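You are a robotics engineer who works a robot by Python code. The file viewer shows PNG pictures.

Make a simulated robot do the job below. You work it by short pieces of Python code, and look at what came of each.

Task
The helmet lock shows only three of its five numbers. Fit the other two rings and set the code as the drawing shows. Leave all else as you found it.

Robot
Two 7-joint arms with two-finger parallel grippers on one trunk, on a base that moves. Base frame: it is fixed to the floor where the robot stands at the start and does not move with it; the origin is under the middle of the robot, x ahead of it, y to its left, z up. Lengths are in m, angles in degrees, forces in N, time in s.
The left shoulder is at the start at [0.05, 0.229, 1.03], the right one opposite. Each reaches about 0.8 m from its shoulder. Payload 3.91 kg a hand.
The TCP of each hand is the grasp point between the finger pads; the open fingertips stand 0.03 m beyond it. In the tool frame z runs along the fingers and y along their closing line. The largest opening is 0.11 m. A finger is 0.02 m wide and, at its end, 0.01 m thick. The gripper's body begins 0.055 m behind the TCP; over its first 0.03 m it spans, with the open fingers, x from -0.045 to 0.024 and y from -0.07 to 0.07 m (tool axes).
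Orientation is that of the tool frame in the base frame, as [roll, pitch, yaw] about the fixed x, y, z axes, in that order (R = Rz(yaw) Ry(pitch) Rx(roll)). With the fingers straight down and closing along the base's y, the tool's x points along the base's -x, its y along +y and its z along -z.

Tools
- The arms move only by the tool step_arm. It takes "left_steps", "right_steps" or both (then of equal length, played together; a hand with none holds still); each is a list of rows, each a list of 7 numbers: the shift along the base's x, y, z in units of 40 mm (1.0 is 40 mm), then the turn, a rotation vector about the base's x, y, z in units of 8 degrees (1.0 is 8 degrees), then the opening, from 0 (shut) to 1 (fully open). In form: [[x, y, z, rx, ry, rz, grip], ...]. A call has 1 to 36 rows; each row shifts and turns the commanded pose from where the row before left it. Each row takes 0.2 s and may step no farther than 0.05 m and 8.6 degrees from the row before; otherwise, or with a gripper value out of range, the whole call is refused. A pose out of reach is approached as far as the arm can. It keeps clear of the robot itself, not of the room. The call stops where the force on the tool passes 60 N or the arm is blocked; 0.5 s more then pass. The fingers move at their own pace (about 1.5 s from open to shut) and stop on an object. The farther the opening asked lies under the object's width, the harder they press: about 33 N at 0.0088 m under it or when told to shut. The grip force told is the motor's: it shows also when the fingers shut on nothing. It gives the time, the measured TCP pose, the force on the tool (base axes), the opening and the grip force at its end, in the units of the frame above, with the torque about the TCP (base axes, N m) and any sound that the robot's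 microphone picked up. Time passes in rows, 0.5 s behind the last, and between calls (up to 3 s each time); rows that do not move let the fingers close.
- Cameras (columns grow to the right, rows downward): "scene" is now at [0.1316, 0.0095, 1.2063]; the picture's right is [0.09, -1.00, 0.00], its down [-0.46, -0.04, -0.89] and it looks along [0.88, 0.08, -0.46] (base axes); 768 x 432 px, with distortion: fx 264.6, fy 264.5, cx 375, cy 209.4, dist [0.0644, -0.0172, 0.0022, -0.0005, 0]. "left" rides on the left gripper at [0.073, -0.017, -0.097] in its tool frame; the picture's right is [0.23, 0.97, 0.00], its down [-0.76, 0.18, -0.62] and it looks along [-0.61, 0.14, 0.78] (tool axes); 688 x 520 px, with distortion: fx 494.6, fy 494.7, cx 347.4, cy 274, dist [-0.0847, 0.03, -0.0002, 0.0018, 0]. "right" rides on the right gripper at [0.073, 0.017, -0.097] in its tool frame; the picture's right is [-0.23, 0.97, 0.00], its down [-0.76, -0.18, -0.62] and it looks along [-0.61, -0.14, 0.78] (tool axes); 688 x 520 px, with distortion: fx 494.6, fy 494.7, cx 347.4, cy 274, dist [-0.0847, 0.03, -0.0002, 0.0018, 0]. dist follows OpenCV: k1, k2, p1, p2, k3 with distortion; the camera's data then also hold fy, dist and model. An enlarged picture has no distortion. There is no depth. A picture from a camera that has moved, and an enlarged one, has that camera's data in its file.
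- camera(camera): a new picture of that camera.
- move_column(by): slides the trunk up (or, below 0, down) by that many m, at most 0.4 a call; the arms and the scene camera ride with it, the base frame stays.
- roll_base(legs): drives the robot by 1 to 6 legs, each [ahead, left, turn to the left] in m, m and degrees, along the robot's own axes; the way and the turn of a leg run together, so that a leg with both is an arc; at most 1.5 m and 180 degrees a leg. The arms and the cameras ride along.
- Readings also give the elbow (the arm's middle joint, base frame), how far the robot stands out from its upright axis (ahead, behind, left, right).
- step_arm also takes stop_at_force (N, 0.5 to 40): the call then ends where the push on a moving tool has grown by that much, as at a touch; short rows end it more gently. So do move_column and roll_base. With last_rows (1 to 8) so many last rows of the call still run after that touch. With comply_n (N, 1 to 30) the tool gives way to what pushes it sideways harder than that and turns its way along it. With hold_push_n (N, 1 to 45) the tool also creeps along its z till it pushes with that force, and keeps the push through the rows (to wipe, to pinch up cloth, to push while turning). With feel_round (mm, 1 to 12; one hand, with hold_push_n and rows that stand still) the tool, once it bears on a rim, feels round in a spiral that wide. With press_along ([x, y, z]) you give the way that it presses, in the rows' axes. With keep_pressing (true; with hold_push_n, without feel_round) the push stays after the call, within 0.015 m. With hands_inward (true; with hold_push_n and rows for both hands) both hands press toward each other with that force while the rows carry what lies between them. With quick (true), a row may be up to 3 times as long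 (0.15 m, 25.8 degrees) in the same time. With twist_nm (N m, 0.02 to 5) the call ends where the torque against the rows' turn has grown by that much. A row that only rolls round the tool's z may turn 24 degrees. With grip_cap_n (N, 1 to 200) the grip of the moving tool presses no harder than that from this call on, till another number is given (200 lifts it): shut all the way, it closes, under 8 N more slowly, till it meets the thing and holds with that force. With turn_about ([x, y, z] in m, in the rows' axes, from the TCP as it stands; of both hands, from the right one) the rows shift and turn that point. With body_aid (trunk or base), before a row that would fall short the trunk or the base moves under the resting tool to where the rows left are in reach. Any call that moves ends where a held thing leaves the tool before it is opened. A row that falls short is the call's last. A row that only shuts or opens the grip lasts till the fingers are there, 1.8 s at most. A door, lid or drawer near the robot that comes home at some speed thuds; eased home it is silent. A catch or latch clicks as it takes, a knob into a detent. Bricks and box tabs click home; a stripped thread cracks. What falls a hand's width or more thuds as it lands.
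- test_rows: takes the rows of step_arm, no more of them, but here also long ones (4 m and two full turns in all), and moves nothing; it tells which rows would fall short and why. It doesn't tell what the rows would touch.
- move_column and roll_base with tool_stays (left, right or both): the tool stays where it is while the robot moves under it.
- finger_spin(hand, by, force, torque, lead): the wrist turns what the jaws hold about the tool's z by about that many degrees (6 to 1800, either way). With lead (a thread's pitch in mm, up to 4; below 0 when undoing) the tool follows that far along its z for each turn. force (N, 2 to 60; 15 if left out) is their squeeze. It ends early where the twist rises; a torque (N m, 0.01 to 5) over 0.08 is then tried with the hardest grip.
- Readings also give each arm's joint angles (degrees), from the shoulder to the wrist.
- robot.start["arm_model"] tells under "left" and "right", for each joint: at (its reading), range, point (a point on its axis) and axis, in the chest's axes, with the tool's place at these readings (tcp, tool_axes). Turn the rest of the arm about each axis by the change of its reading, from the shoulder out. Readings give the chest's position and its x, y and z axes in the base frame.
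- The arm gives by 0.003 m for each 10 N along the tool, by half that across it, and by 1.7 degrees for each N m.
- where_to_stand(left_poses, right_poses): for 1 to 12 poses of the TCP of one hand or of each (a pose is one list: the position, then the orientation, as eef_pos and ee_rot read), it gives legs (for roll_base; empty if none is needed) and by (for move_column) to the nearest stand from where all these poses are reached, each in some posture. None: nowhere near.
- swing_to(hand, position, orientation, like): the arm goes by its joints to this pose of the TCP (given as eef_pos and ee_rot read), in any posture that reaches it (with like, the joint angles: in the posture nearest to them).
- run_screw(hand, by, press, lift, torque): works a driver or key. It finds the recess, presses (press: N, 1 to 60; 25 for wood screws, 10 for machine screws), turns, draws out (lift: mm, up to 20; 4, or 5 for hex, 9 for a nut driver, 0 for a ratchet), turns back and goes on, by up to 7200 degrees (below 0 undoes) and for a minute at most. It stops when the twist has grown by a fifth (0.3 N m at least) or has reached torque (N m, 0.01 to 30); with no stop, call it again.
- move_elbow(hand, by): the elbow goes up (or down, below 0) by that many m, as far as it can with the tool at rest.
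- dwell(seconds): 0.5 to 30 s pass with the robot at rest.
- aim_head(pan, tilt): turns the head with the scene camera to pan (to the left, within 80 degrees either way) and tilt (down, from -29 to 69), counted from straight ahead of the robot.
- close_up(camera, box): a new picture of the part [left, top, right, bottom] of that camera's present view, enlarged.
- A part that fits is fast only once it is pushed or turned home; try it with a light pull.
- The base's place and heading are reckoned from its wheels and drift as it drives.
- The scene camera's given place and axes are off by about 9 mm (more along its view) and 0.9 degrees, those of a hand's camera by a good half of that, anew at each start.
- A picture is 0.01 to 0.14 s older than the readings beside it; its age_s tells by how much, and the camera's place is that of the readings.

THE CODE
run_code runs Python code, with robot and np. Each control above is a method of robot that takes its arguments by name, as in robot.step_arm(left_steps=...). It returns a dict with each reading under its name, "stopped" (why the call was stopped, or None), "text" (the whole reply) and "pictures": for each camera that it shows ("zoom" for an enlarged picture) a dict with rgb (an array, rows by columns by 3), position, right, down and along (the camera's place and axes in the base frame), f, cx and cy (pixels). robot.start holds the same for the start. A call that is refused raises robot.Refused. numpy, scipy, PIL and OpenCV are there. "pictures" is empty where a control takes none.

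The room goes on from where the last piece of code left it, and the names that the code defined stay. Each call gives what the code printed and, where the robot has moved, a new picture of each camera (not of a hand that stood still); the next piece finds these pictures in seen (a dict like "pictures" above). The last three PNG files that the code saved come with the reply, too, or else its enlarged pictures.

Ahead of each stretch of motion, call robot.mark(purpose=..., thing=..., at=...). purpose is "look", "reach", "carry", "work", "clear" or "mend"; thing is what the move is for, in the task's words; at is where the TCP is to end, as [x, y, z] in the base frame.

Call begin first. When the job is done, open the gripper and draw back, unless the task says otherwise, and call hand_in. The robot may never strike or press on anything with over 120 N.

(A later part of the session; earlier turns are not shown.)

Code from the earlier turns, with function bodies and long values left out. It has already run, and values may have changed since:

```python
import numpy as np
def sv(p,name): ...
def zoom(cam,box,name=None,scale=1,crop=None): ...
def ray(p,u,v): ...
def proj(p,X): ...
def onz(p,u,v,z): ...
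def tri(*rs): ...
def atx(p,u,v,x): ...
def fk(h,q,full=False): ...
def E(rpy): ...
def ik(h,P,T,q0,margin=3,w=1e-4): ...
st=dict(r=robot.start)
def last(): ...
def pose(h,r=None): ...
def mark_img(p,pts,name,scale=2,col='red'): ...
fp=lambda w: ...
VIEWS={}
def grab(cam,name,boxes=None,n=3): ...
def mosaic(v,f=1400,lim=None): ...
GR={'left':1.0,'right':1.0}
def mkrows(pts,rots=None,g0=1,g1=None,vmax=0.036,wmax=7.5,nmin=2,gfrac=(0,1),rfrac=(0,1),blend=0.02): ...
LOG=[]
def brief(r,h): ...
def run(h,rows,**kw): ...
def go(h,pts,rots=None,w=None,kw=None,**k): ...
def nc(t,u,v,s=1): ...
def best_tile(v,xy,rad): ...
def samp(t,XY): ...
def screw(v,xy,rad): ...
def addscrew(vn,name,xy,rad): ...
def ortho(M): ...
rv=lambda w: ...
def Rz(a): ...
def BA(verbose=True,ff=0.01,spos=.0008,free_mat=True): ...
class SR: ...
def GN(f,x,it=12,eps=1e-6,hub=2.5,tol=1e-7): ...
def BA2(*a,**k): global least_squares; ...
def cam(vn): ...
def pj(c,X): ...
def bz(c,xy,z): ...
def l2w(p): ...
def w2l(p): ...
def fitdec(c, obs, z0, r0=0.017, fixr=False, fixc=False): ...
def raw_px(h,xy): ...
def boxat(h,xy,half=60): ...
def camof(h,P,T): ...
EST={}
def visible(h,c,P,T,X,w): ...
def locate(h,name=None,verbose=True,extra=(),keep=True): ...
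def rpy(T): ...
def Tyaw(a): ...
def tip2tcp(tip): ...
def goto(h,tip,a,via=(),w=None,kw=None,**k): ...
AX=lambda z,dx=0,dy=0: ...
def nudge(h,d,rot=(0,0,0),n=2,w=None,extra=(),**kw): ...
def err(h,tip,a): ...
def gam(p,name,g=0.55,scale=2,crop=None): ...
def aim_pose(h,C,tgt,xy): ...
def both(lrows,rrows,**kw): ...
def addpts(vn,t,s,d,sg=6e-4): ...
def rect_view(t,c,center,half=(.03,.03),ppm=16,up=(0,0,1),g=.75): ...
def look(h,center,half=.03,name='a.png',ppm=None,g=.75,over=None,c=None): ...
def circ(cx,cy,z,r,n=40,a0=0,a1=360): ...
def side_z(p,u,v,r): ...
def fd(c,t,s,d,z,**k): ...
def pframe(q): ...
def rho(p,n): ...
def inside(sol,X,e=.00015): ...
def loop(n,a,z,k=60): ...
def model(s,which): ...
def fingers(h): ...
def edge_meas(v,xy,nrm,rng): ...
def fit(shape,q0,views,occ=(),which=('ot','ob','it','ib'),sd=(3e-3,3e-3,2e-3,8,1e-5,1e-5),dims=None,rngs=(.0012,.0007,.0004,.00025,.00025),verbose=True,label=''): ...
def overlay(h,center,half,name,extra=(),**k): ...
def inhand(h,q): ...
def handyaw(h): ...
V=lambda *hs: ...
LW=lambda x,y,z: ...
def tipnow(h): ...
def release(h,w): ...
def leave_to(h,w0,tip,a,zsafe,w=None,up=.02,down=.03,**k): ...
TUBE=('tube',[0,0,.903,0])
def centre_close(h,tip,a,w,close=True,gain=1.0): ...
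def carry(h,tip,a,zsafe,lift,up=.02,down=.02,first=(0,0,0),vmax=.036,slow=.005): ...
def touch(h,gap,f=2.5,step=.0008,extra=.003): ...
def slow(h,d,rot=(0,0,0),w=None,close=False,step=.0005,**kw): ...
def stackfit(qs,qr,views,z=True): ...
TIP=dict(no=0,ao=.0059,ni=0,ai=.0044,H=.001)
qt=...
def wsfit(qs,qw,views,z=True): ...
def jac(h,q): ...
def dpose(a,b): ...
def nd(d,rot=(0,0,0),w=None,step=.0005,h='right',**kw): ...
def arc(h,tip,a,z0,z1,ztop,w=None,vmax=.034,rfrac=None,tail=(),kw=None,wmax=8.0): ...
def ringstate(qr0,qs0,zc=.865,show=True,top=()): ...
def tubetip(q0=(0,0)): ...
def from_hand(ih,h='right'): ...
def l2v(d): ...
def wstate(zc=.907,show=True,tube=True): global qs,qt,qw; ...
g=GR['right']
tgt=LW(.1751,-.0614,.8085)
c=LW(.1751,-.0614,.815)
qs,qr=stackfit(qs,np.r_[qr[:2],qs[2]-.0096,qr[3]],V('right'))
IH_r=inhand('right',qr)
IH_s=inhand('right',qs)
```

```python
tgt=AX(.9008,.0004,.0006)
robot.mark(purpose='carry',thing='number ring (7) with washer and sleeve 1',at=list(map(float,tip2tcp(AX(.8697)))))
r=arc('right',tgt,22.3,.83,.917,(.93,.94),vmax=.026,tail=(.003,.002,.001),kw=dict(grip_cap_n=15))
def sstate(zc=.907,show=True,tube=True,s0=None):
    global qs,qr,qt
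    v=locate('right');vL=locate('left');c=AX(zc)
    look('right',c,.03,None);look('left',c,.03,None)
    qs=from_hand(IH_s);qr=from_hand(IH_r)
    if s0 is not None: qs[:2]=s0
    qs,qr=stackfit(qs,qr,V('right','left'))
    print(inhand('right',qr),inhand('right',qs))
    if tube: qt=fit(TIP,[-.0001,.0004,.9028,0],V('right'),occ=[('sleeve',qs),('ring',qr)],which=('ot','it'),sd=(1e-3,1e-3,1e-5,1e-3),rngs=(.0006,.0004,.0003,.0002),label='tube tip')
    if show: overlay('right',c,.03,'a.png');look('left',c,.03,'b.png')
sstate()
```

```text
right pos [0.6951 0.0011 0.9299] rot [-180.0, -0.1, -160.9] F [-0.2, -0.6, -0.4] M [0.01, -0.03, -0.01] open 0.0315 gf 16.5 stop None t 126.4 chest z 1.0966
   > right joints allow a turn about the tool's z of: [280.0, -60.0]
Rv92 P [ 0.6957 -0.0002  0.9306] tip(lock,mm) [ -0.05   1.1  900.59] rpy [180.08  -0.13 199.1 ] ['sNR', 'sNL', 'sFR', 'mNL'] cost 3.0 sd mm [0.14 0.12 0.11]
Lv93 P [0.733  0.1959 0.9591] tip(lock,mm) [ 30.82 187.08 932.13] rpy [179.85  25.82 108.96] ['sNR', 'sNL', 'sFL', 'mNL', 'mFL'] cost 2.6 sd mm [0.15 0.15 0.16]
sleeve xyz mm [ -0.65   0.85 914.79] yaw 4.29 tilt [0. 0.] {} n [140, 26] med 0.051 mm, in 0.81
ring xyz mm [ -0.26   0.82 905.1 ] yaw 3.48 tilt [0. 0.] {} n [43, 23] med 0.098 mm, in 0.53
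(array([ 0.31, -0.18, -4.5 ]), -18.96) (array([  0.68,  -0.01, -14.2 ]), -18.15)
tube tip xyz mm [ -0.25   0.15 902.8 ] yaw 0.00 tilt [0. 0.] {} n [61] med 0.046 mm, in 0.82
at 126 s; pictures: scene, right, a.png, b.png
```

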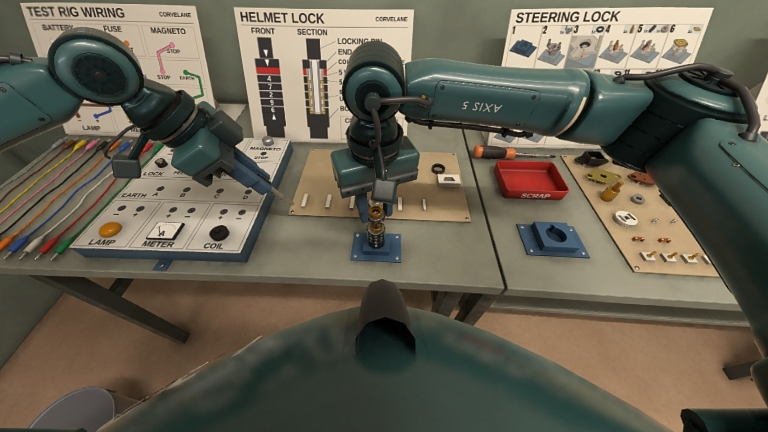

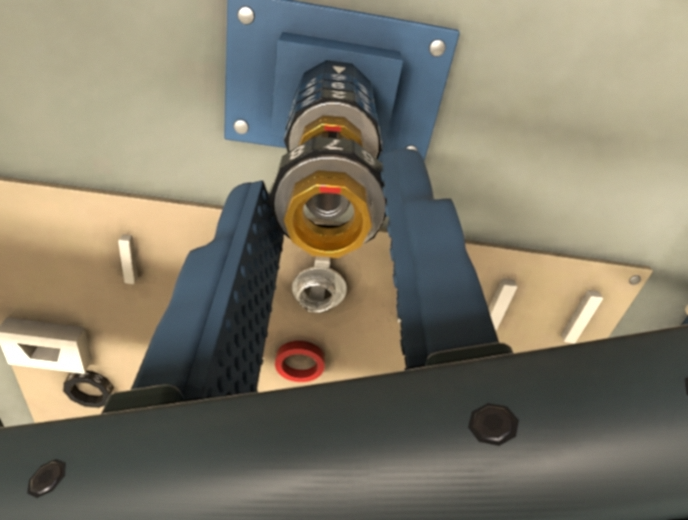

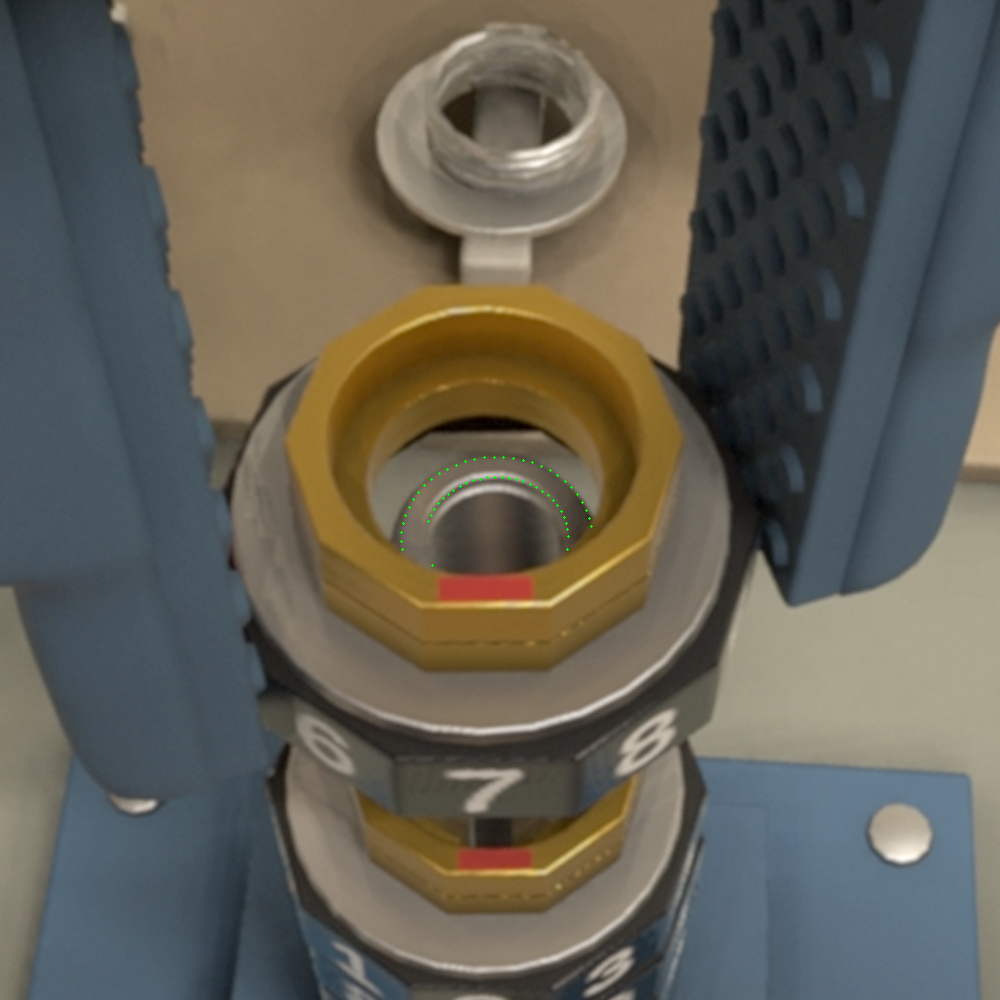

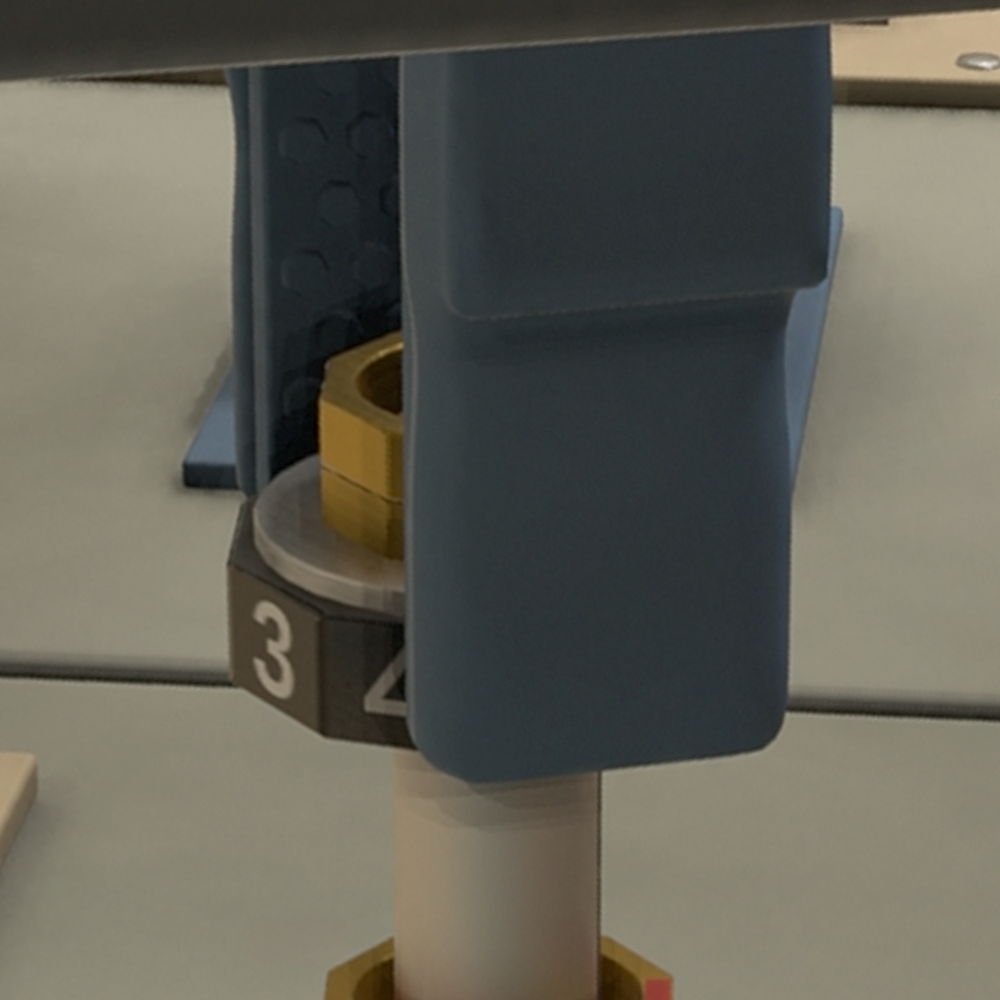

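```python
IH_r=(np.array([.25,-.1,-4.5]),-18.2);IH_s=inhand('right',qs)
g=GR['right']
r=run('right',[[0,0,-.001/.04,0,0,0,g]]*8,stop_at_force=3.5)
sstate(.901)
```

```text
right pos [0.6942 0.0007 0.9221] rot [-180.0, -0.1, -160.9] F [0.0, -0.1, -0.2] M [0.04, -0.02, 0.03] open 0.0315 gf 16.1 stop None t 128.2 chest z 1.0966
   > right joints allow a turn about the tool's z of: [280.0, -60.0]
Rv94 P [ 0.6942 -0.0008  0.9238] tip(lock,mm) [ -1.51   0.42 893.81] rpy [180.06  -0.12 199.07] ['sNR', 'sNL', 'sFR', 'mNL'] cost 6.4 sd mm [0.13 0.11 0.1 ]
Lv95 P [0.733  0.1959 0.9591] tip(lock,mm) [ 30.82 187.06 932.15] rpy [179.86  25.82 108.96] ['sNR', 'sNL', 'sFL', 'mNL', 'mFL'] cost 3.1 sd mm [0.15 0.15 0.16]
sleeve xyz mm [ -2.01  -0.39 907.82] yaw 4.04 tilt [-0. -0.] {} n [90, 14] med 0.128 mm, in 0.40
ring xyz mm [ -1.72   0.22 898.39] yaw 3.55 tilt [0. 0.] {} n [41, 23] med 0.079 mm, in 0.59
(array([ 0.28, -0.11, -4.57]), -18.86) (array([  0.8 ,  -0.58, -14.  ]), -18.37)
tube tip xyz mm [ -0.07   0.2  902.8 ] yaw -0.00 tilt [-0.  0.] {} n [98] med 0.051 mm, in 0.64
at 128 s; pictures: scene, right, a.png, b.png
```

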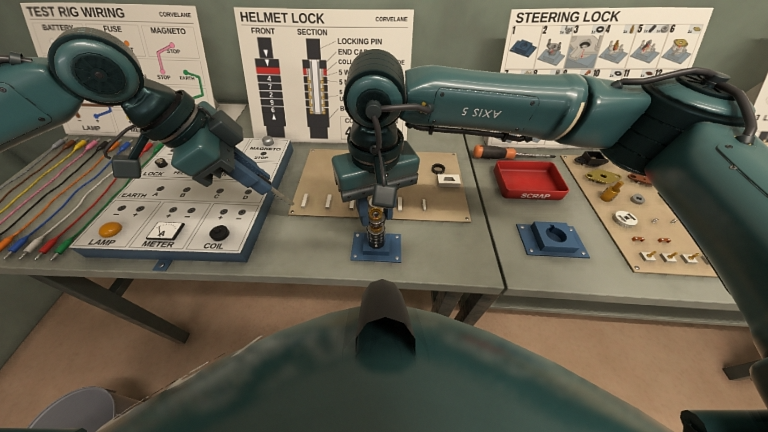

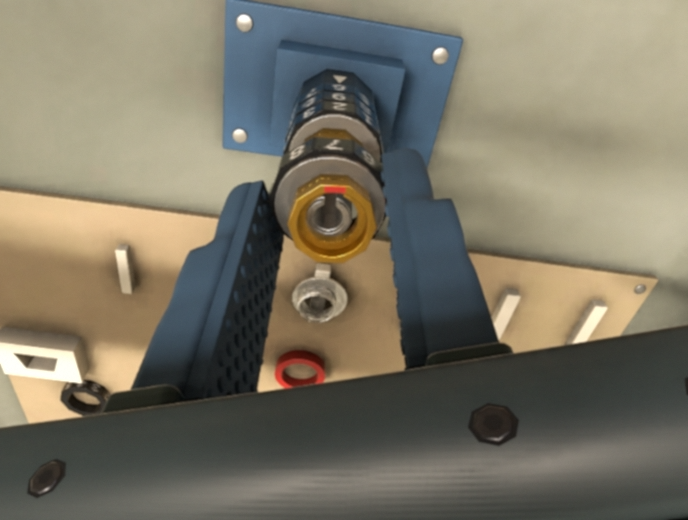

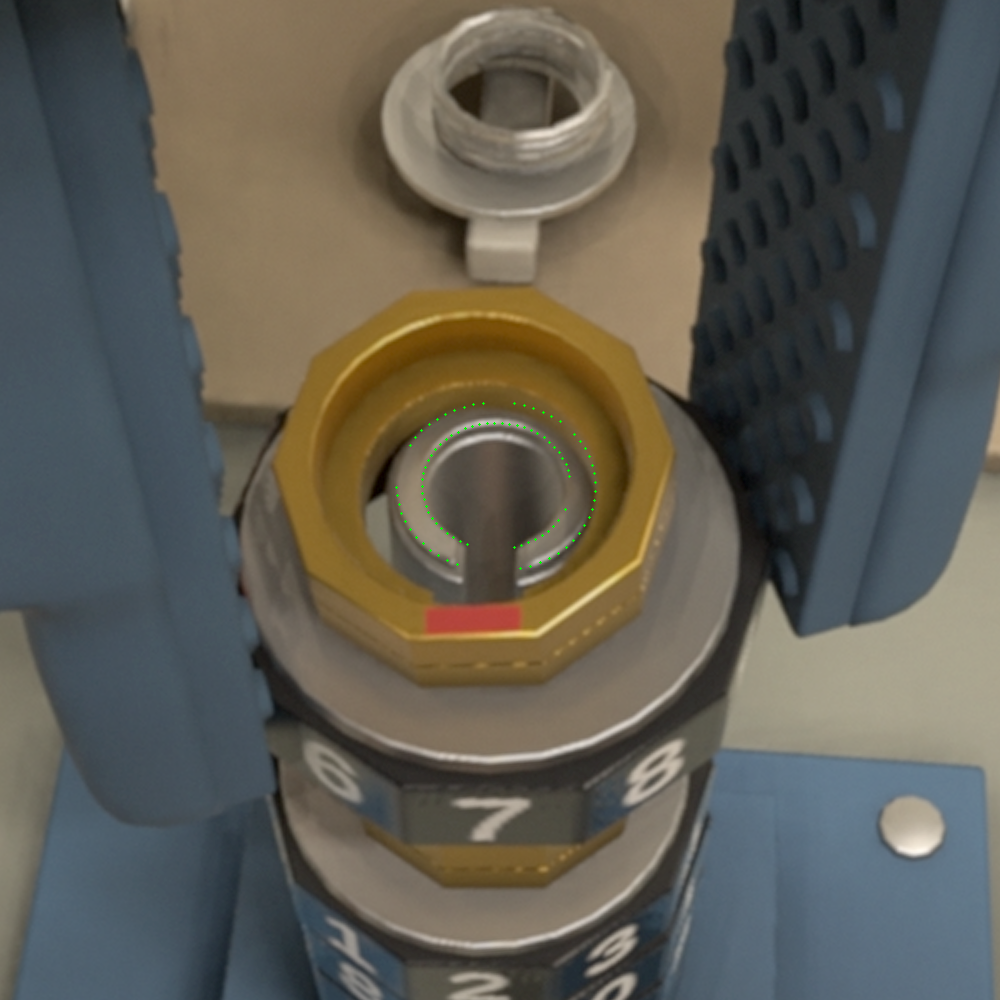

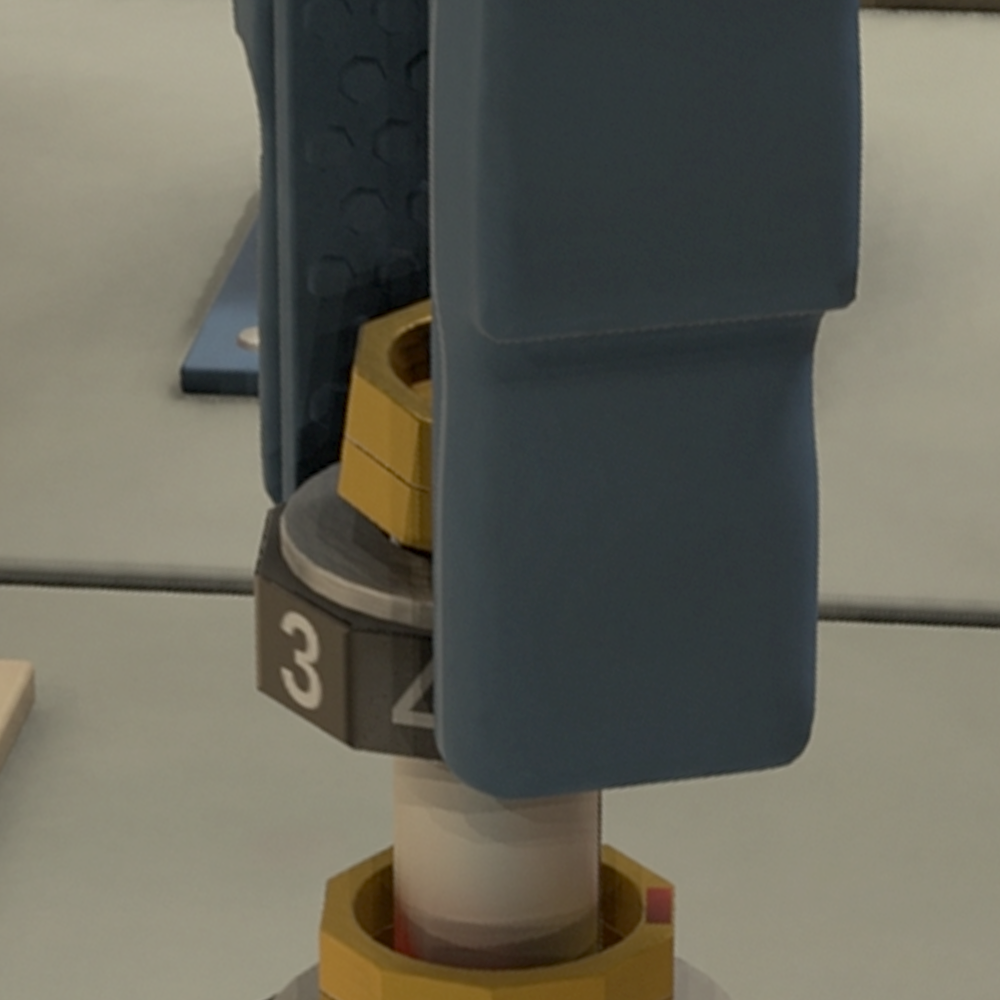

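```python
robot.mark(purpose='mend',thing='sleeve 1',at=list(map(float,tip2tcp(AX(.898)))))
g=GR['right']
d=l2v([.0015,-.0002,0])
rows=[[0,0,.0012/.04,0,0,0,g]]*2+[[*(d/3/.04)[:2],.0008/.04,0,0,0,g]]*3
r=run('right',[list(map(float,x)) for x in rows])
sstate(.905)
```

```text
right pos [0.697  0.0001 0.9283] rot [179.9, -0.1, -160.9] F [0.5, -0.2, -0.1] M [0.0, 0.01, 0.01] open 0.0315 gf 16.1 stop None t 129.5 chest z 1.0966
   > right joints allow a turn about the tool's z of: [280.0, -60.0]
Rv96 P [ 0.6962 -0.0007  0.9287] tip(lock,mm) [  0.49   0.67 898.74] rpy [180.02  -0.13 199.09] ['sNR', 'sNL', 'sFR', 'mNL'] cost 2.6 sd mm [0.14 0.11 0.11]
Lv97 P [0.733  0.1958 0.9591] tip(lock,mm) [ 30.85 187.03 932.13] rpy [179.85  25.82 108.96] ['sNR', 'sNL', 'sFL', 'mNL', 'mFL'] cost 2.3 sd mm [0.15 0.15 0.16]
sleeve xyz mm [ -0.17   1.23 912.92] yaw 4.48 tilt [ 0. -0.] {} n [141, 27] med 0.054 mm, in 0.82
ring xyz mm [  0.24   0.4  903.21] yaw 3.90 tilt [0. 0.] {} n [43, 23] med 0.084 mm, in 0.55
(array([ 0.35, -0.16, -4.47]), -18.53) (array([  0.43,   0.77, -14.18]), -17.95)
tube tip xyz mm [ -0.21   0.14 902.8 ] yaw -0.00 tilt [0. 0.] {} n [67] med 0.037 mm, in 0.90
at 130 s; pictures: scene, right, a.png, b.png
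```

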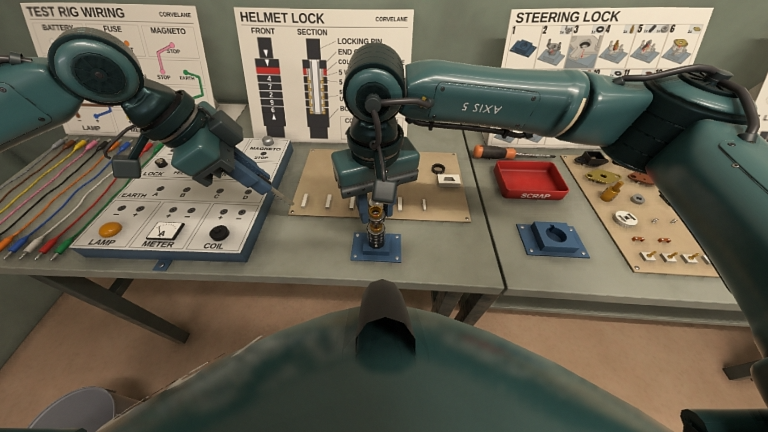

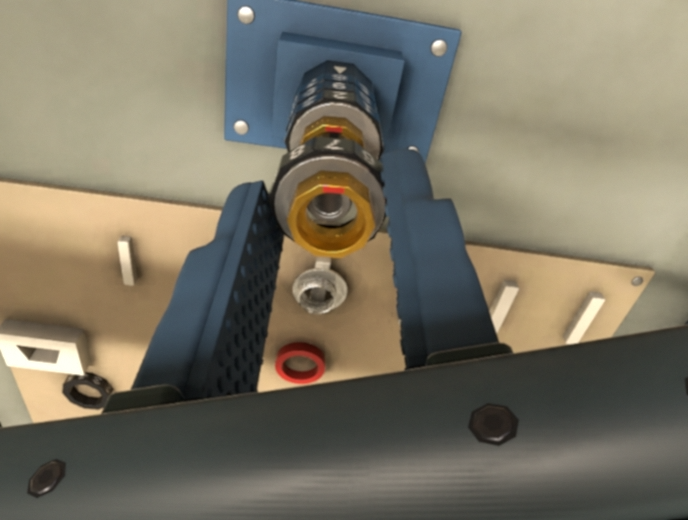

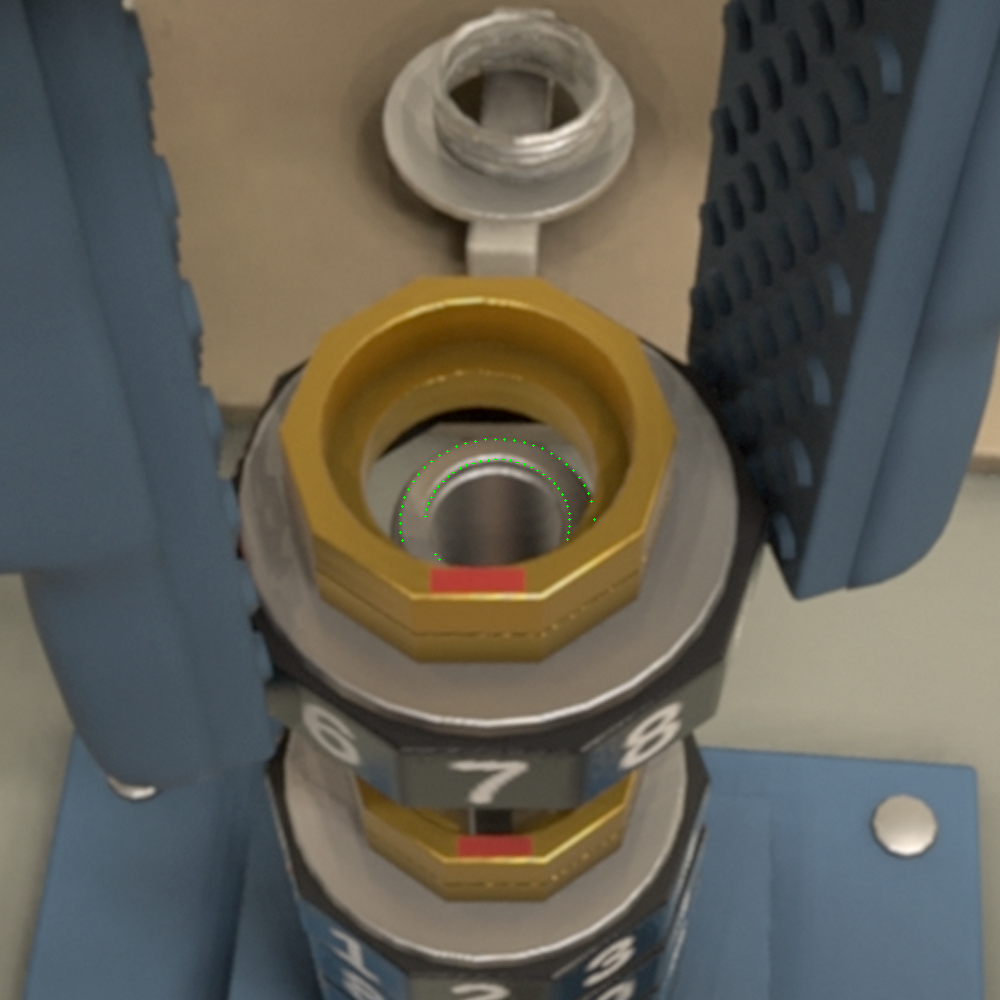

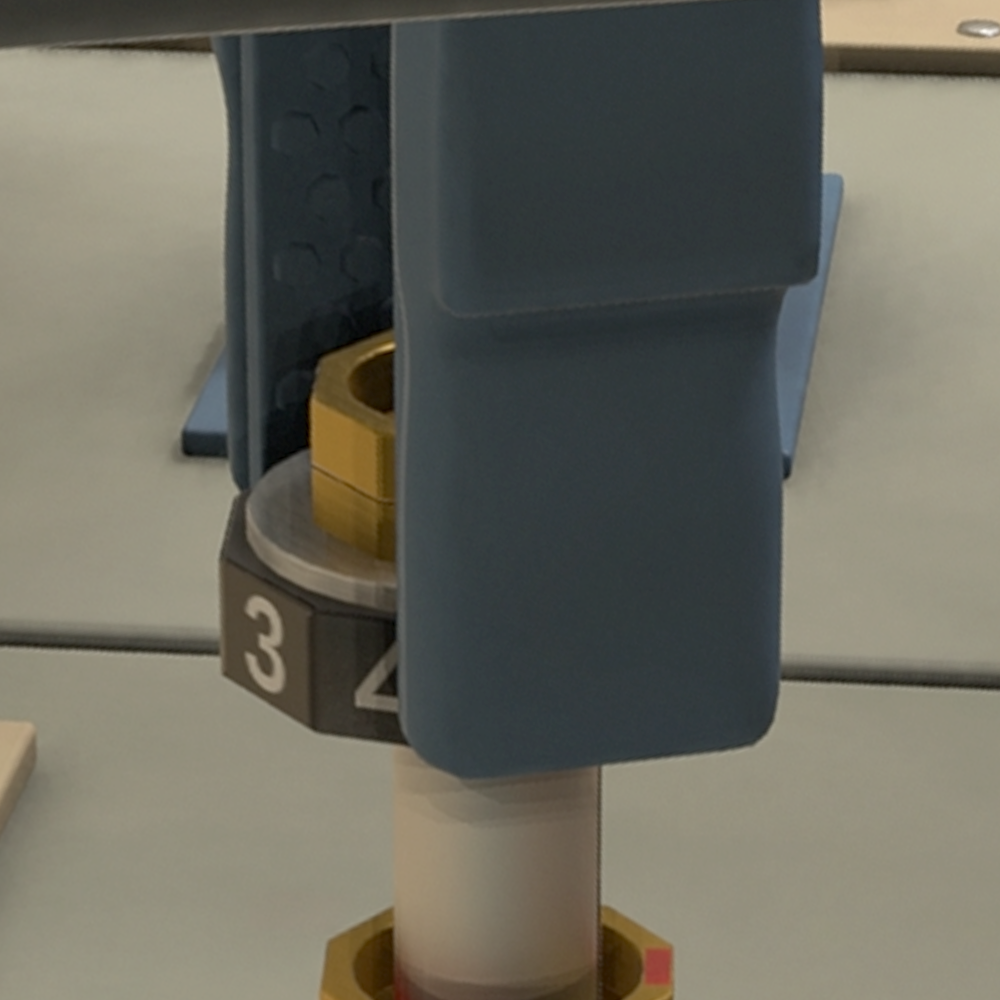

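```python
IH_s=inhand('right',qs)
print(VIEWS['Rv96'].keys())
am=robot.start['arm_model']['right'];print(am)
R=[l for l in LOG if l[0]=='right']
print(len(R))
for l in R[-45:]:
    r=l[3];print(r['clock'],np.round(l[1][:3]*1000,1),np.round(l[1][3:],1),list(l[2]),r['right_eef_pos'],r['right_joint angles'] if 'right_joint angles' in r else [k for k in r if 'joint' in k],'STOP' if r['stopped'] else '')
```

```text
dict_keys(['cam', 'tiles', 'name', 'pos', 'Rc', 'P', 'T', 'open', 'obs', 'est'])
{'at': [87.05, 43.6, -60.84, 116.26, -79.31, 115.16, -105.51], 'range': [[-66.0, 170.0], [-23.0, 147.0], [-147.0, 147.0], [2.0, 144.0], [-164.0, 164.0], [-115.0, 115.0], [-172.0, 172.0]], 'point': [[0.05, -0.1646, 0.0], [0.05, -0.229, 0.0], [0.1173, -0.2931, -0.0035], [0.2867, -0.4301, -0.0024], [0.3285, -0.3532, 0.0417], [0.3778, -0.1752, 0.1284], [0.3778, -0.1752, 0.0734]], 'axis': [[0.0, -1.0, 0.0], [-0.0514, 0.0, -0.9987], [0.7232, -0.6896, -0.0372], [-0.2906, -0.3528, 0.8894], [0.2419, 0.8722, 0.4251], [-0.9636, 0.2673, -0.0002], [0.0002, -0.0002, -1.0]], 'slides': [False, False, False, False, False, False, False], 'tcp': [0.3778, -0.1753, -0.0616], 'tool_axes': [[-1.0, -0.0001, -0.0002], [-0.0001, 1.0, -0.0002], [0.0002, -0.0002, -1.0]]}
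59
41.3 [0. 0. 0.] [0. 0. 0.] [] [0.8706, -0.0089, 0.8367] [83.4, 3.0, -92.7, 54.0, -93.5, 83.9, -125.4] 
44.4 [-174.4    6.7   72.7] [ 0.1 -0.1  0. ] [] [0.6978, -0.0002, 0.9103] [89.7, 16.1, -89.4, 103.4, -90.1, 90.8, -89.4] 
46.1 [-1.6 -0.1  1.3] [0. 0. 0.] [] [0.6957, -0.0031, 0.9116] [89.8, 16.3, -89.2, 103.9, -89.9, 90.9, -89.2] 
50.0 [108.2   1.7 -69.5] [ 0.2 -0.1  0. ] [] [0.8046, 0.0009, 0.843] [83.6, 9.6, -92.9, 75.9, -95.4, 84.8, -110.1] 
51.9 [ 0.  -0.6 -6.9] [0. 0. 0.] ['stop_at_force'] [0.8021, 0.0, 0.8393] [83.3, 9.8, -93.1, 76.1, -95.6, 84.5, -110.0] STOP
52.7 [0. 0. 0.] [0. 0. 0.] [] [0.8021, -0.0001, 0.8392] [83.3, 9.8, -93.0, 76.1, -95.6, 84.5, -110.0] 
55.2 [-106.8   -1.2   58.8] [ 0.1  0.1 19.4] [] [0.6949, -0.0016, 0.8961] [87.8, 16.6, -89.6, 104.2, -92.0, 90.1, -108.7] 
56.7 [ 0.9  0.8 -0.1] [0.  0.  1.2] [] [0.696, -0.0014, 0.8979] [87.9, 16.4, -89.5, 103.8, -91.8, 90.2, -110.0] 
57.9 [0. 0. 0.] [0. 0. 0.] ['grip_cap_n'] [0.6962, -0.0015, 0.8979] [87.9, 16.4, -89.5, 103.7, -91.8, 90.2, -110.0] 
59.4 [ 0.   0.4 13. ] [0. 0. 0.] ['grip_cap_n'] [0.697, -0.0002, 0.9109] [89.0, 16.1, -88.4, 103.6, -90.4, 91.3, -110.3] 
64.0 [170.4 -71.5 -70.1] [-0.3 -0.1 -1.5] [] [0.8687, -0.072, 0.8395] [82.8, 14.4, -90.7, 64.9, -95.6, 84.8, -145.4] 
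66.1 [ 0.   0.  -6.7] [0. 0. 0.] ['stop_at_force'] [0.8672, -0.072, 0.836] [82.5, 14.3, -90.8, 64.7, -95.7, 84.5, -145.5] STOP
66.6 [0. 0. 0.] [0. 0. 0.] [] [0.8672, -0.072, 0.836] [82.5, 14.3, -90.8, 64.7, -95.7, 84.5, -145.5] 
69.9 [-172.    71.2   55.5] [  0.2   0.2 -19.5] [] [0.6976, 0.0005, 0.8933] [86.8, 16.1, -89.3, 103.4, -93.0, 90.5, -89.1] 
71.2 [-1.2 -0.3 -1.2] [0. 0. 0.] [] [0.6949, 0.0011, 0.8919] [86.6, 16.1, -89.5, 103.8, -93.2, 90.3, -88.8] 
72.6 [0. 0. 0.] [0. 0. 0.] ['grip_cap_n'] [0.6944, 0.0011, 0.8919] [86.6, 16.1, -89.5, 103.9, -93.2, 90.3, -88.7] 
75.1 [ 0.  -0.4 48. ] [0. 0. 0.] ['grip_cap_n'] [0.6938, -0.0011, 0.9392] [91.0, 16.1, -85.3, 104.0, -87.8, 94.6, -88.4] 
78.0 [107.  -52.6 -99.5] [-0.  -0.1  0.4] [] [0.8012, -0.0529, 0.8397] [81.8, 19.4, -90.8, 83.9, -97.5, 85.5, -112.1] 
79.1 [ 0.   0.6 -6.4] [0. 0. 0.] ['stop_at_force'] [0.8022, -0.0543, 0.8397] [81.8, 19.3, -90.9, 83.8, -97.5, 85.4, -112.1] STOP
79.9 [0. 0. 0.] [0. 0. 0.] [] [0.8022, -0.0542, 0.8397] [81.8, 19.3, -90.9, 83.8, -97.5, 85.4, -112.1] 
84.2 [ 13.6 -74.1  -2.4] [  0.1   0.3 -96.1] [] [0.814, -0.1279, 0.8359] [79.3, 29.7, -87.4, 86.4, -99.1, 86.4, -24.1] 
85.0 [0. 0. 0.] [0. 0. 0.] ['grip_cap_n'] [0.8139, -0.1279, 0.8359] [79.3, 29.7, -87.4, 86.5, -99.1, 86.4, -24.1] 
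90.7 [-119.4  127.    64. ] [ -0.4  -0.2 116.4] [] [0.6956, -0.0009, 0.8987] [84.8, 16.0, -86.0, 103.9, -94.4, 93.9, -109.4] 
92.5 [  0.    0.4 -14. ] [0.  0.  1.3] ['stop_at_force'] [0.6951, 0.0013, 0.8967] [84.5, 15.8, -86.3, 103.7, -94.7, 93.5, -110.8] STOP
94.5 [ 0.5 -1.8  0. ] [0. 0. 0.] ['hold_push_n'] [0.6954, -0.0008, 0.8959] [84.5, 16.1, -86.3, 103.9, -94.7, 93.5, -111.0] 
95.2 [0.  0.  1.8] [0. 0. 0.] [] [0.6955, -0.0009, 0.896] [84.5, 16.1, -86.3, 103.9, -94.7, 93.5, -111.0] 
95.7 [0.  0.  1.2] [0. 0. 0.] [] [0.6945, -0.0013, 0.8972] [84.6, 16.1, -86.2, 103.9, -94.6, 93.6, -111.0] 
96.6 [-0.2  1.1  0. ] [0. 0. 0.] [] [0.6952, -0.001, 0.8989] [84.7, 15.9, -86.1, 103.7, -94.5, 93.7, -110.9] 
97.1 [-0.4 -0.1  0. ] [0. 0. 0.] [] [0.6953, -0.001, 0.8989] [84.7, 15.9, -86.1, 103.8, -94.5, 93.7, -110.9] 
100.9 [ -0.1   0.  -14. ] [0. 0. 0.] ['stop_at_force'] [0.6951, 0.0004, 0.8872] [83.8, 15.9, -87.0, 103.7, -95.6, 92.8, -110.9] STOP
101.5 [0. 0. 0.] [0. 0. 0.] [] [0.695, 0.0004, 0.8872] [83.8, 15.8, -87.0, 103.7, -95.6, 92.8, -110.9] 
104.6 [107.6 -53.9 -48.6] [  0.2   0.  -21.6] [] [0.8034, -0.0531, 0.8374] [79.8, 18.9, -88.2, 83.0, -99.5, 87.4, -112.7] 
105.7 [0. 0. 0.] [0. 0. 0.] ['grip_cap_n'] [0.8034, -0.053, 0.8379] [79.9, 18.9, -88.2, 82.9, -99.4, 87.5, -112.7] 
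109.1 [-107.8   51.1   93.6] [ 0.1  0.  -0. ] ['grip_cap_n'] [0.6963, -0.003, 0.9334] [87.5, 16.3, -82.7, 104.0, -90.7, 96.6, -89.3] 
109.9 [-0.3  1.2  0. ] [ 0.   0.  -1.5] [] [0.6957, -0.0015, 0.9329] [87.5, 16.2, -82.8, 103.9, -90.8, 96.6, -87.7] 
111.8 [ 0.  0. -8.] [0. 0. 0.] ['stop_at_force'] [0.694, -0.0003, 0.9244] [86.7, 16.1, -83.5, 104.1, -91.7, 95.9, -87.5] 
114.1 [  1.1  -0.3 -29.3] [0. 0. 0.] ['stop_at_force'] [0.6975, -0.0036, 0.8952] [84.0, 16.6, -85.9, 104.2, -95.0, 93.3, -88.1] 
115.1 [0.1 1.6 0. ] [0. 0. 0.] [] [0.6959, -0.0007, 0.8955] [84.1, 16.1, -85.9, 103.8, -94.9, 93.4, -88.1] 
116.3 [ 0.   0.  -1.4] [0. 0. 0.] ['stop_at_force'] [0.6969, 0.0012, 0.8959] [84.0, 16.1, -86.0, 103.7, -95.0, 93.3, -88.1] STOP
117.0 [0. 0. 0.] [0. 0. 0.] [] [0.6969, 0.0012, 0.8959] [84.0, 16.1, -86.0, 103.7, -95.0, 93.3, -88.1] 
120.6 [170.2 -72.5 -56.8] [-0.2 -0.1 21.5] [] [0.8677, -0.0728, 0.8385] [80.7, 14.5, -87.5, 65.0, -98.4, 86.2, -146.2] 
122.0 [0. 0. 0.] [0. 0. 0.] ['grip_cap_n'] [0.8676, -0.0727, 0.8389] [80.7, 14.5, -87.5, 65.0, -98.4, 86.3, -146.2] 
126.4 [-171.4   72.3   92.7] [-0.   0.1  2.4] ['grip_cap_n'] [0.6951, 0.0011, 0.9299] [87.6, 15.6, -83.4, 103.4, -90.7, 96.4, -111.5] 
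128.2 [ 0.  0. -8.] [0. 0. 0.] ['stop_at_force'] [0.6942, 0.0007, 0.9221] [87.0, 15.8, -84.0, 104.0, -91.5, 95.8, -111.2] 
129.5 [ 1.5 -0.3  4.8] [0. 0. 0.] [] [0.697, 0.0001, 0.9283] [87.5, 15.7, -83.5, 103.4, -90.9, 96.3, -111.7]
at 130 s; pictures: none, as the robot has not moved
```

```python
def step(d,rot=(0,0,0),n=2,h='right',**kw):
    dd=l2v(np.r_[d,[0]*(3-len(d))]/1000)
    return run(h,[[*map(float,dd/n/.04),*map(float,np.array(rot)/n/8),GR[h]]]*n,**kw)
r=step([0.05,-1.0,-0.5],n=1)
sstate(.905,show=False)
```

```text
right pos [ 0.6969 -0.0003  0.9276] rot [-180.0, -0.1, -160.9] F [0.5, 0.0, -0.7] M [-0.04, 0.01, 0.01] open 0.0315 gf 16.1 stop None t 129.9 chest z 1.0966
   > right joints allow a turn about the tool's z of: [280.0, -60.0]
Rv98 P [ 0.6962 -0.0017  0.9278] tip(lock,mm) [  0.53  -0.29 897.83] rpy [180.08  -0.09 199.1 ] ['sNR', 'sNL', 'sFR', 'mNL'] cost 3.1 sd mm [0.14 0.11 0.11]
Lv99 P [0.733  0.1958 0.9592] tip(lock,mm) [ 30.86 186.99 932.17] rpy [179.86  25.81 108.95] ['sNR', 'sNL', 'sFL', 'mNR', 'mNL', 'mFL'] cost 2.7 sd mm [0.15 0.13 0.15]
sleeve xyz mm [ -0.71   0.1  911.05] yaw 4.04 tilt [ 0. -0.] {} n [135, 23] med 0.053 mm, in 0.68
ring xyz mm [  0.47  -0.66 901.64] yaw 3.64 tilt [ 0. -0.] {} n [32, 23] med 0.092 mm, in 0.53
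(array([ 0.2 , -0.32, -3.81]), -18.79) (array([  1.02,   0.82, -13.22]), -18.4)
tube tip xyz mm [  0.21   0.38 902.8 ] yaw 0.00 tilt [ 0. -0.] {} n [93] med 0.079 mm, in 0.58
at 130 s; pictures: scene, 974_zoom.png, 975_zoom.png, 976_zoom.png
```

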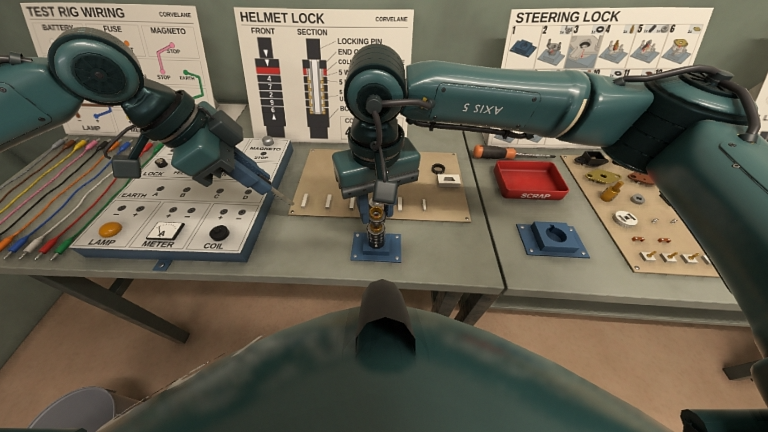

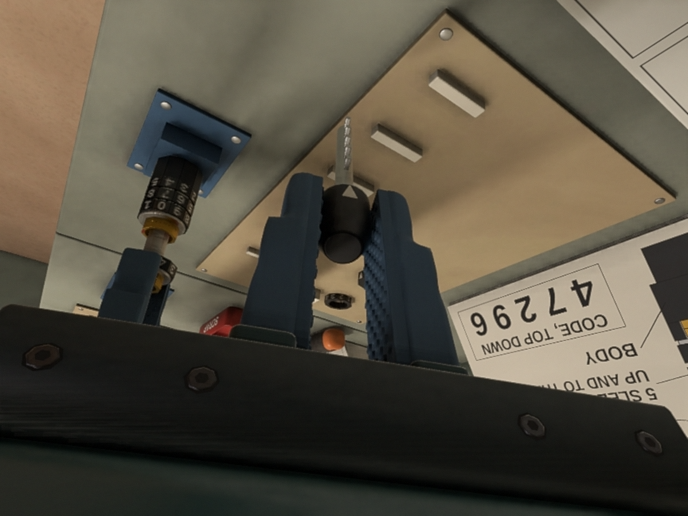

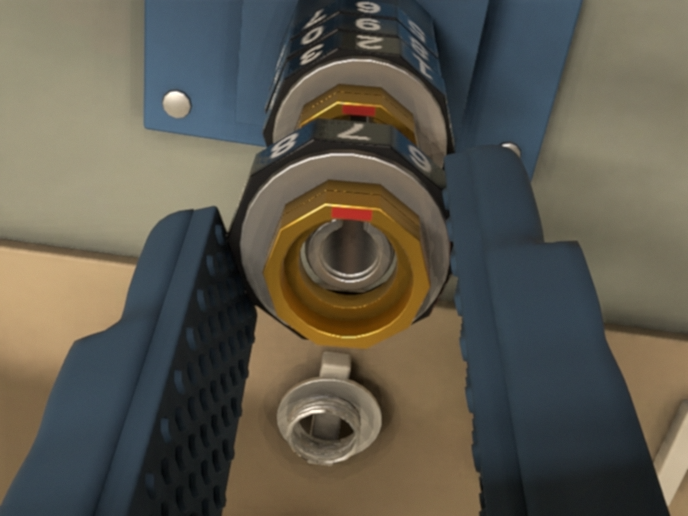

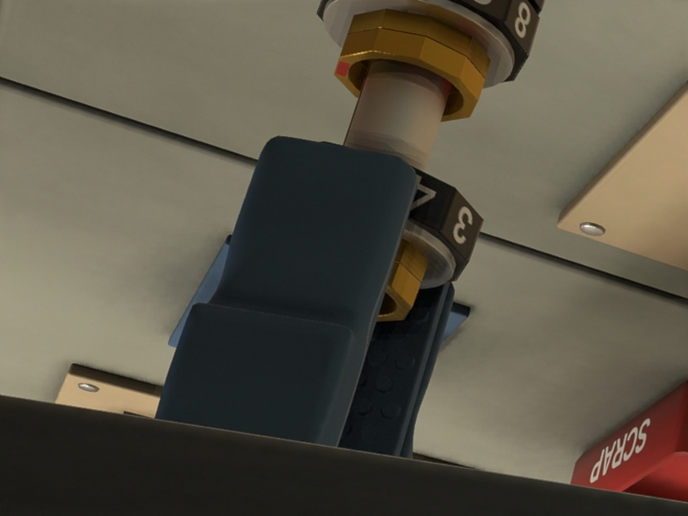

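```python
sstate(.905)
```

```text
Rv100 P [ 0.6962 -0.0016  0.9279] tip(lock,mm) [  0.52  -0.27 897.87] rpy [180.09  -0.09 199.09] ['sNR', 'sNL', 'sFR', 'mNL'] cost 3.0 sd mm [0.14 0.11 0.11]
code17:31: RuntimeWarning: invalid value encountered in scalar power
  return xy,float(np.median(np.abs(s_.fun))),float((s_.x[2]*s_.x[4]-s_.x[3]**2)**-.25*rad)
Lv101 P [0.733  0.1958 0.9592] tip(lock,mm) [ 30.83 186.98 932.17] rpy [179.85  25.82 108.96] ['sNR', 'sNL', 'sFL', 'mNR', 'mNL', 'mFL'] cost 2.9 sd mm [0.15 0.13 0.15]
sleeve xyz mm [ -0.71   0.12 911.07] yaw 3.93 tilt [ 0. -0.] {} n [137, 25] med 0.051 mm, in 0.66
ring xyz mm [  0.44  -0.63 901.63] yaw 3.58 tilt [ 0. -0.] {} n [30, 23] med 0.094 mm, in 0.53
(array([ 0.21, -0.31, -3.76]), -18.85) (array([  1.01,   0.81, -13.2 ]), -18.5)
tube tip xyz mm [  0.22   0.38 902.8 ] yaw 0.00 tilt [ 0. -0.] {} n [95] med 0.081 mm, in 0.56
at 130 s; pictures: a.png, b.png
```

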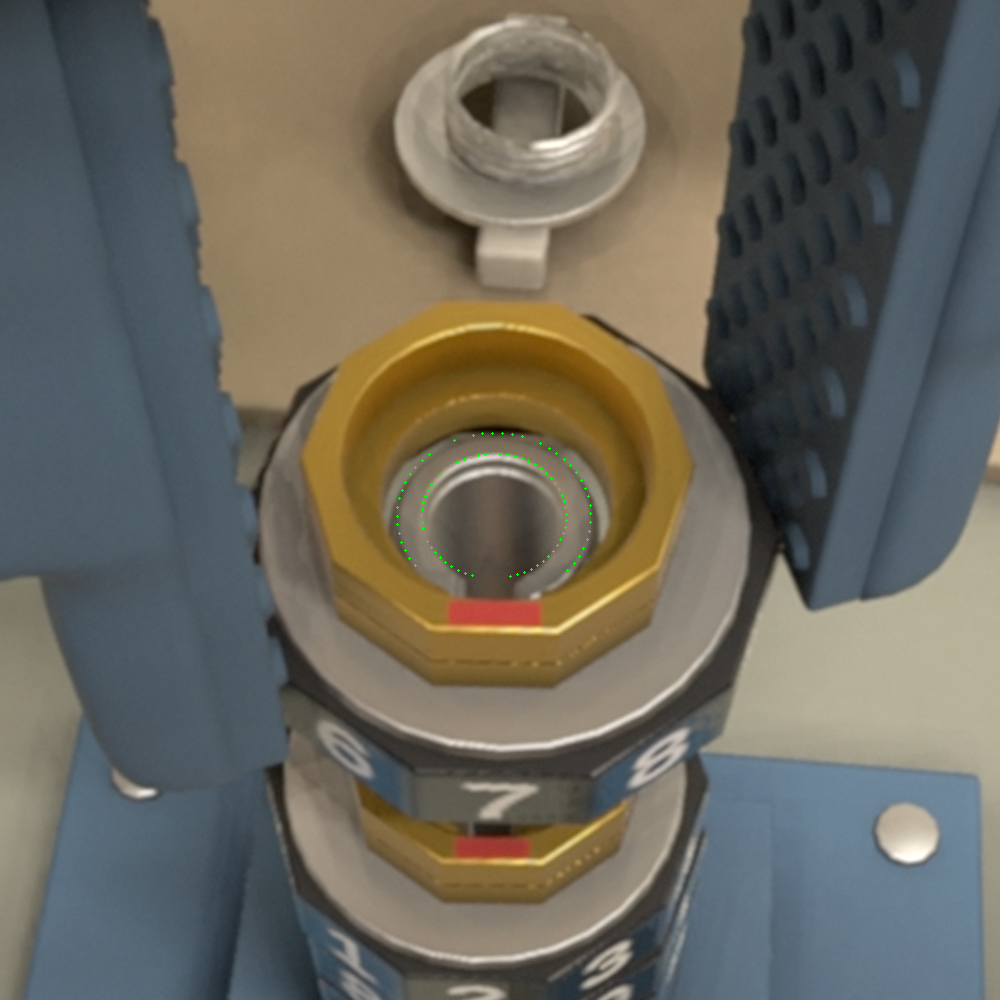

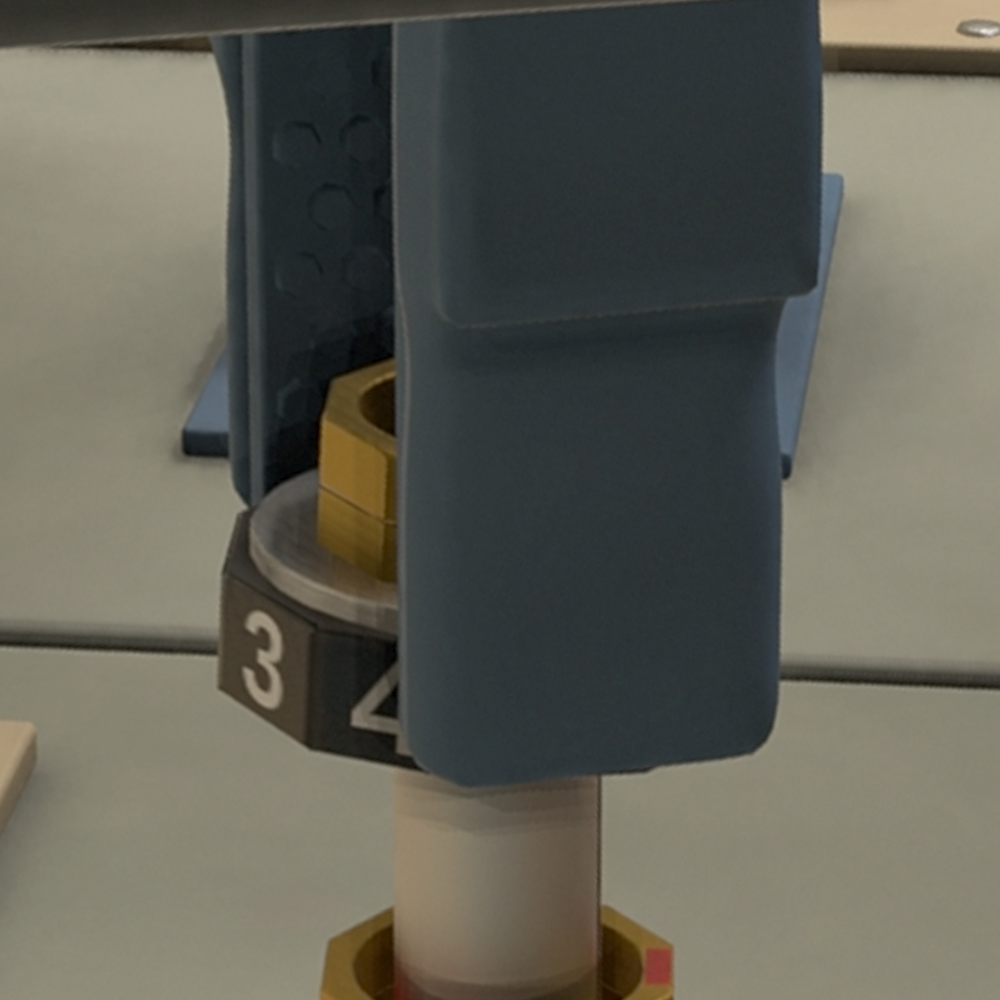

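```python
F=fingers('right')
qs2=fit('sleeve',qs,V('right','left'),occ=[TUBE,F],which=('ot','ob','it'),sd=(1e-3,1e-3,1e-3,5,.08,.08),rngs=(.0009,.0006,.0004,.00025,.00025))
qr2=fit('ring',np.r_[qr[:4],qs2[4:]],V('right','left'),occ=[TUBE,F,('sleeve',qs2),('washer',[qr[0],qr[1],qr[2]+.0017,0])],which=('ot','ob'),sd=(1e-3,1e-3,1e-3,5,.03,.03),rngs=(.0007,.0004,.00025,.00025))
print(inhand('right',qs2),inhand('right',qr2))
overlay('right',AX(.903),.03,'a.png');overlay('left',AX(.903),.03,'b.png')
print(st['r']['text'])
```

```text
sleeve xyz mm [ -0.68   0.11 910.89] yaw 3.95 tilt [ 0.37 -1.36] {} n [135, 25] med 0.058 mm, in 0.66
ring xyz mm [  0.2   -0.44 901.16] yaw 2.88 tilt [ 1.19 -1.96] {} n [42, 23] med 0.059 mm, in 0.57
(array([  0.98,   0.79, -13.01]), -18.48) (array([ 0.37, -0.03, -3.28]), -19.55)
clock: 129.9
left_eef_pos: [0.7326, 0.196, 0.9583]
left_ee_rot: [179.8, 25.8, 109.0]
left_force: [0.6, -0.9, -0.4]
left_moment: [-0.02, 0.0, -0.01]
left_opening: 0.0162
left_gripper_force: 33.0
left_joint angles: [78.7, 64.3, -70.4, 117.9, 97.9, -75.9, -18.4]
left_elbow: [0.5122, 0.4975, 1.0761]
right_eef_pos: [0.6969, -0.0003, 0.9276]
right_ee_rot: [-180.0, -0.1, -160.9]
right_force: [0.5, 0.0, -0.7]
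right_moment: [-0.04, 0.01, 0.01]
right_opening: 0.0315
right_gripper_force: 16.1
right_joint angles: [87.4, 15.9, -83.6, 103.6, -91.1, 96.2, -111.7]
right_elbow: [0.6641, -0.3008, 1.0853]
right joints allow a turn about the tool's z of: [280.0, -60.0]
trunk travel left (down, up): [-0.318, 0.185]
robot x, y, heading: [0.3121, -0.0031, 0.1]
stands out: [0.474, 0.295, 0.568, 0.347]
chest position: [0.3097, -0.0016, 1.0966]
chest axes: [[1.0, -0.0025, 0.0], [0.0025, 1.0, 0.0], [0.0, 0.0, 1.0]]
head pan, tilt: [0.0, 50.0]
at 130 s; pictures: a.png, b.png
```

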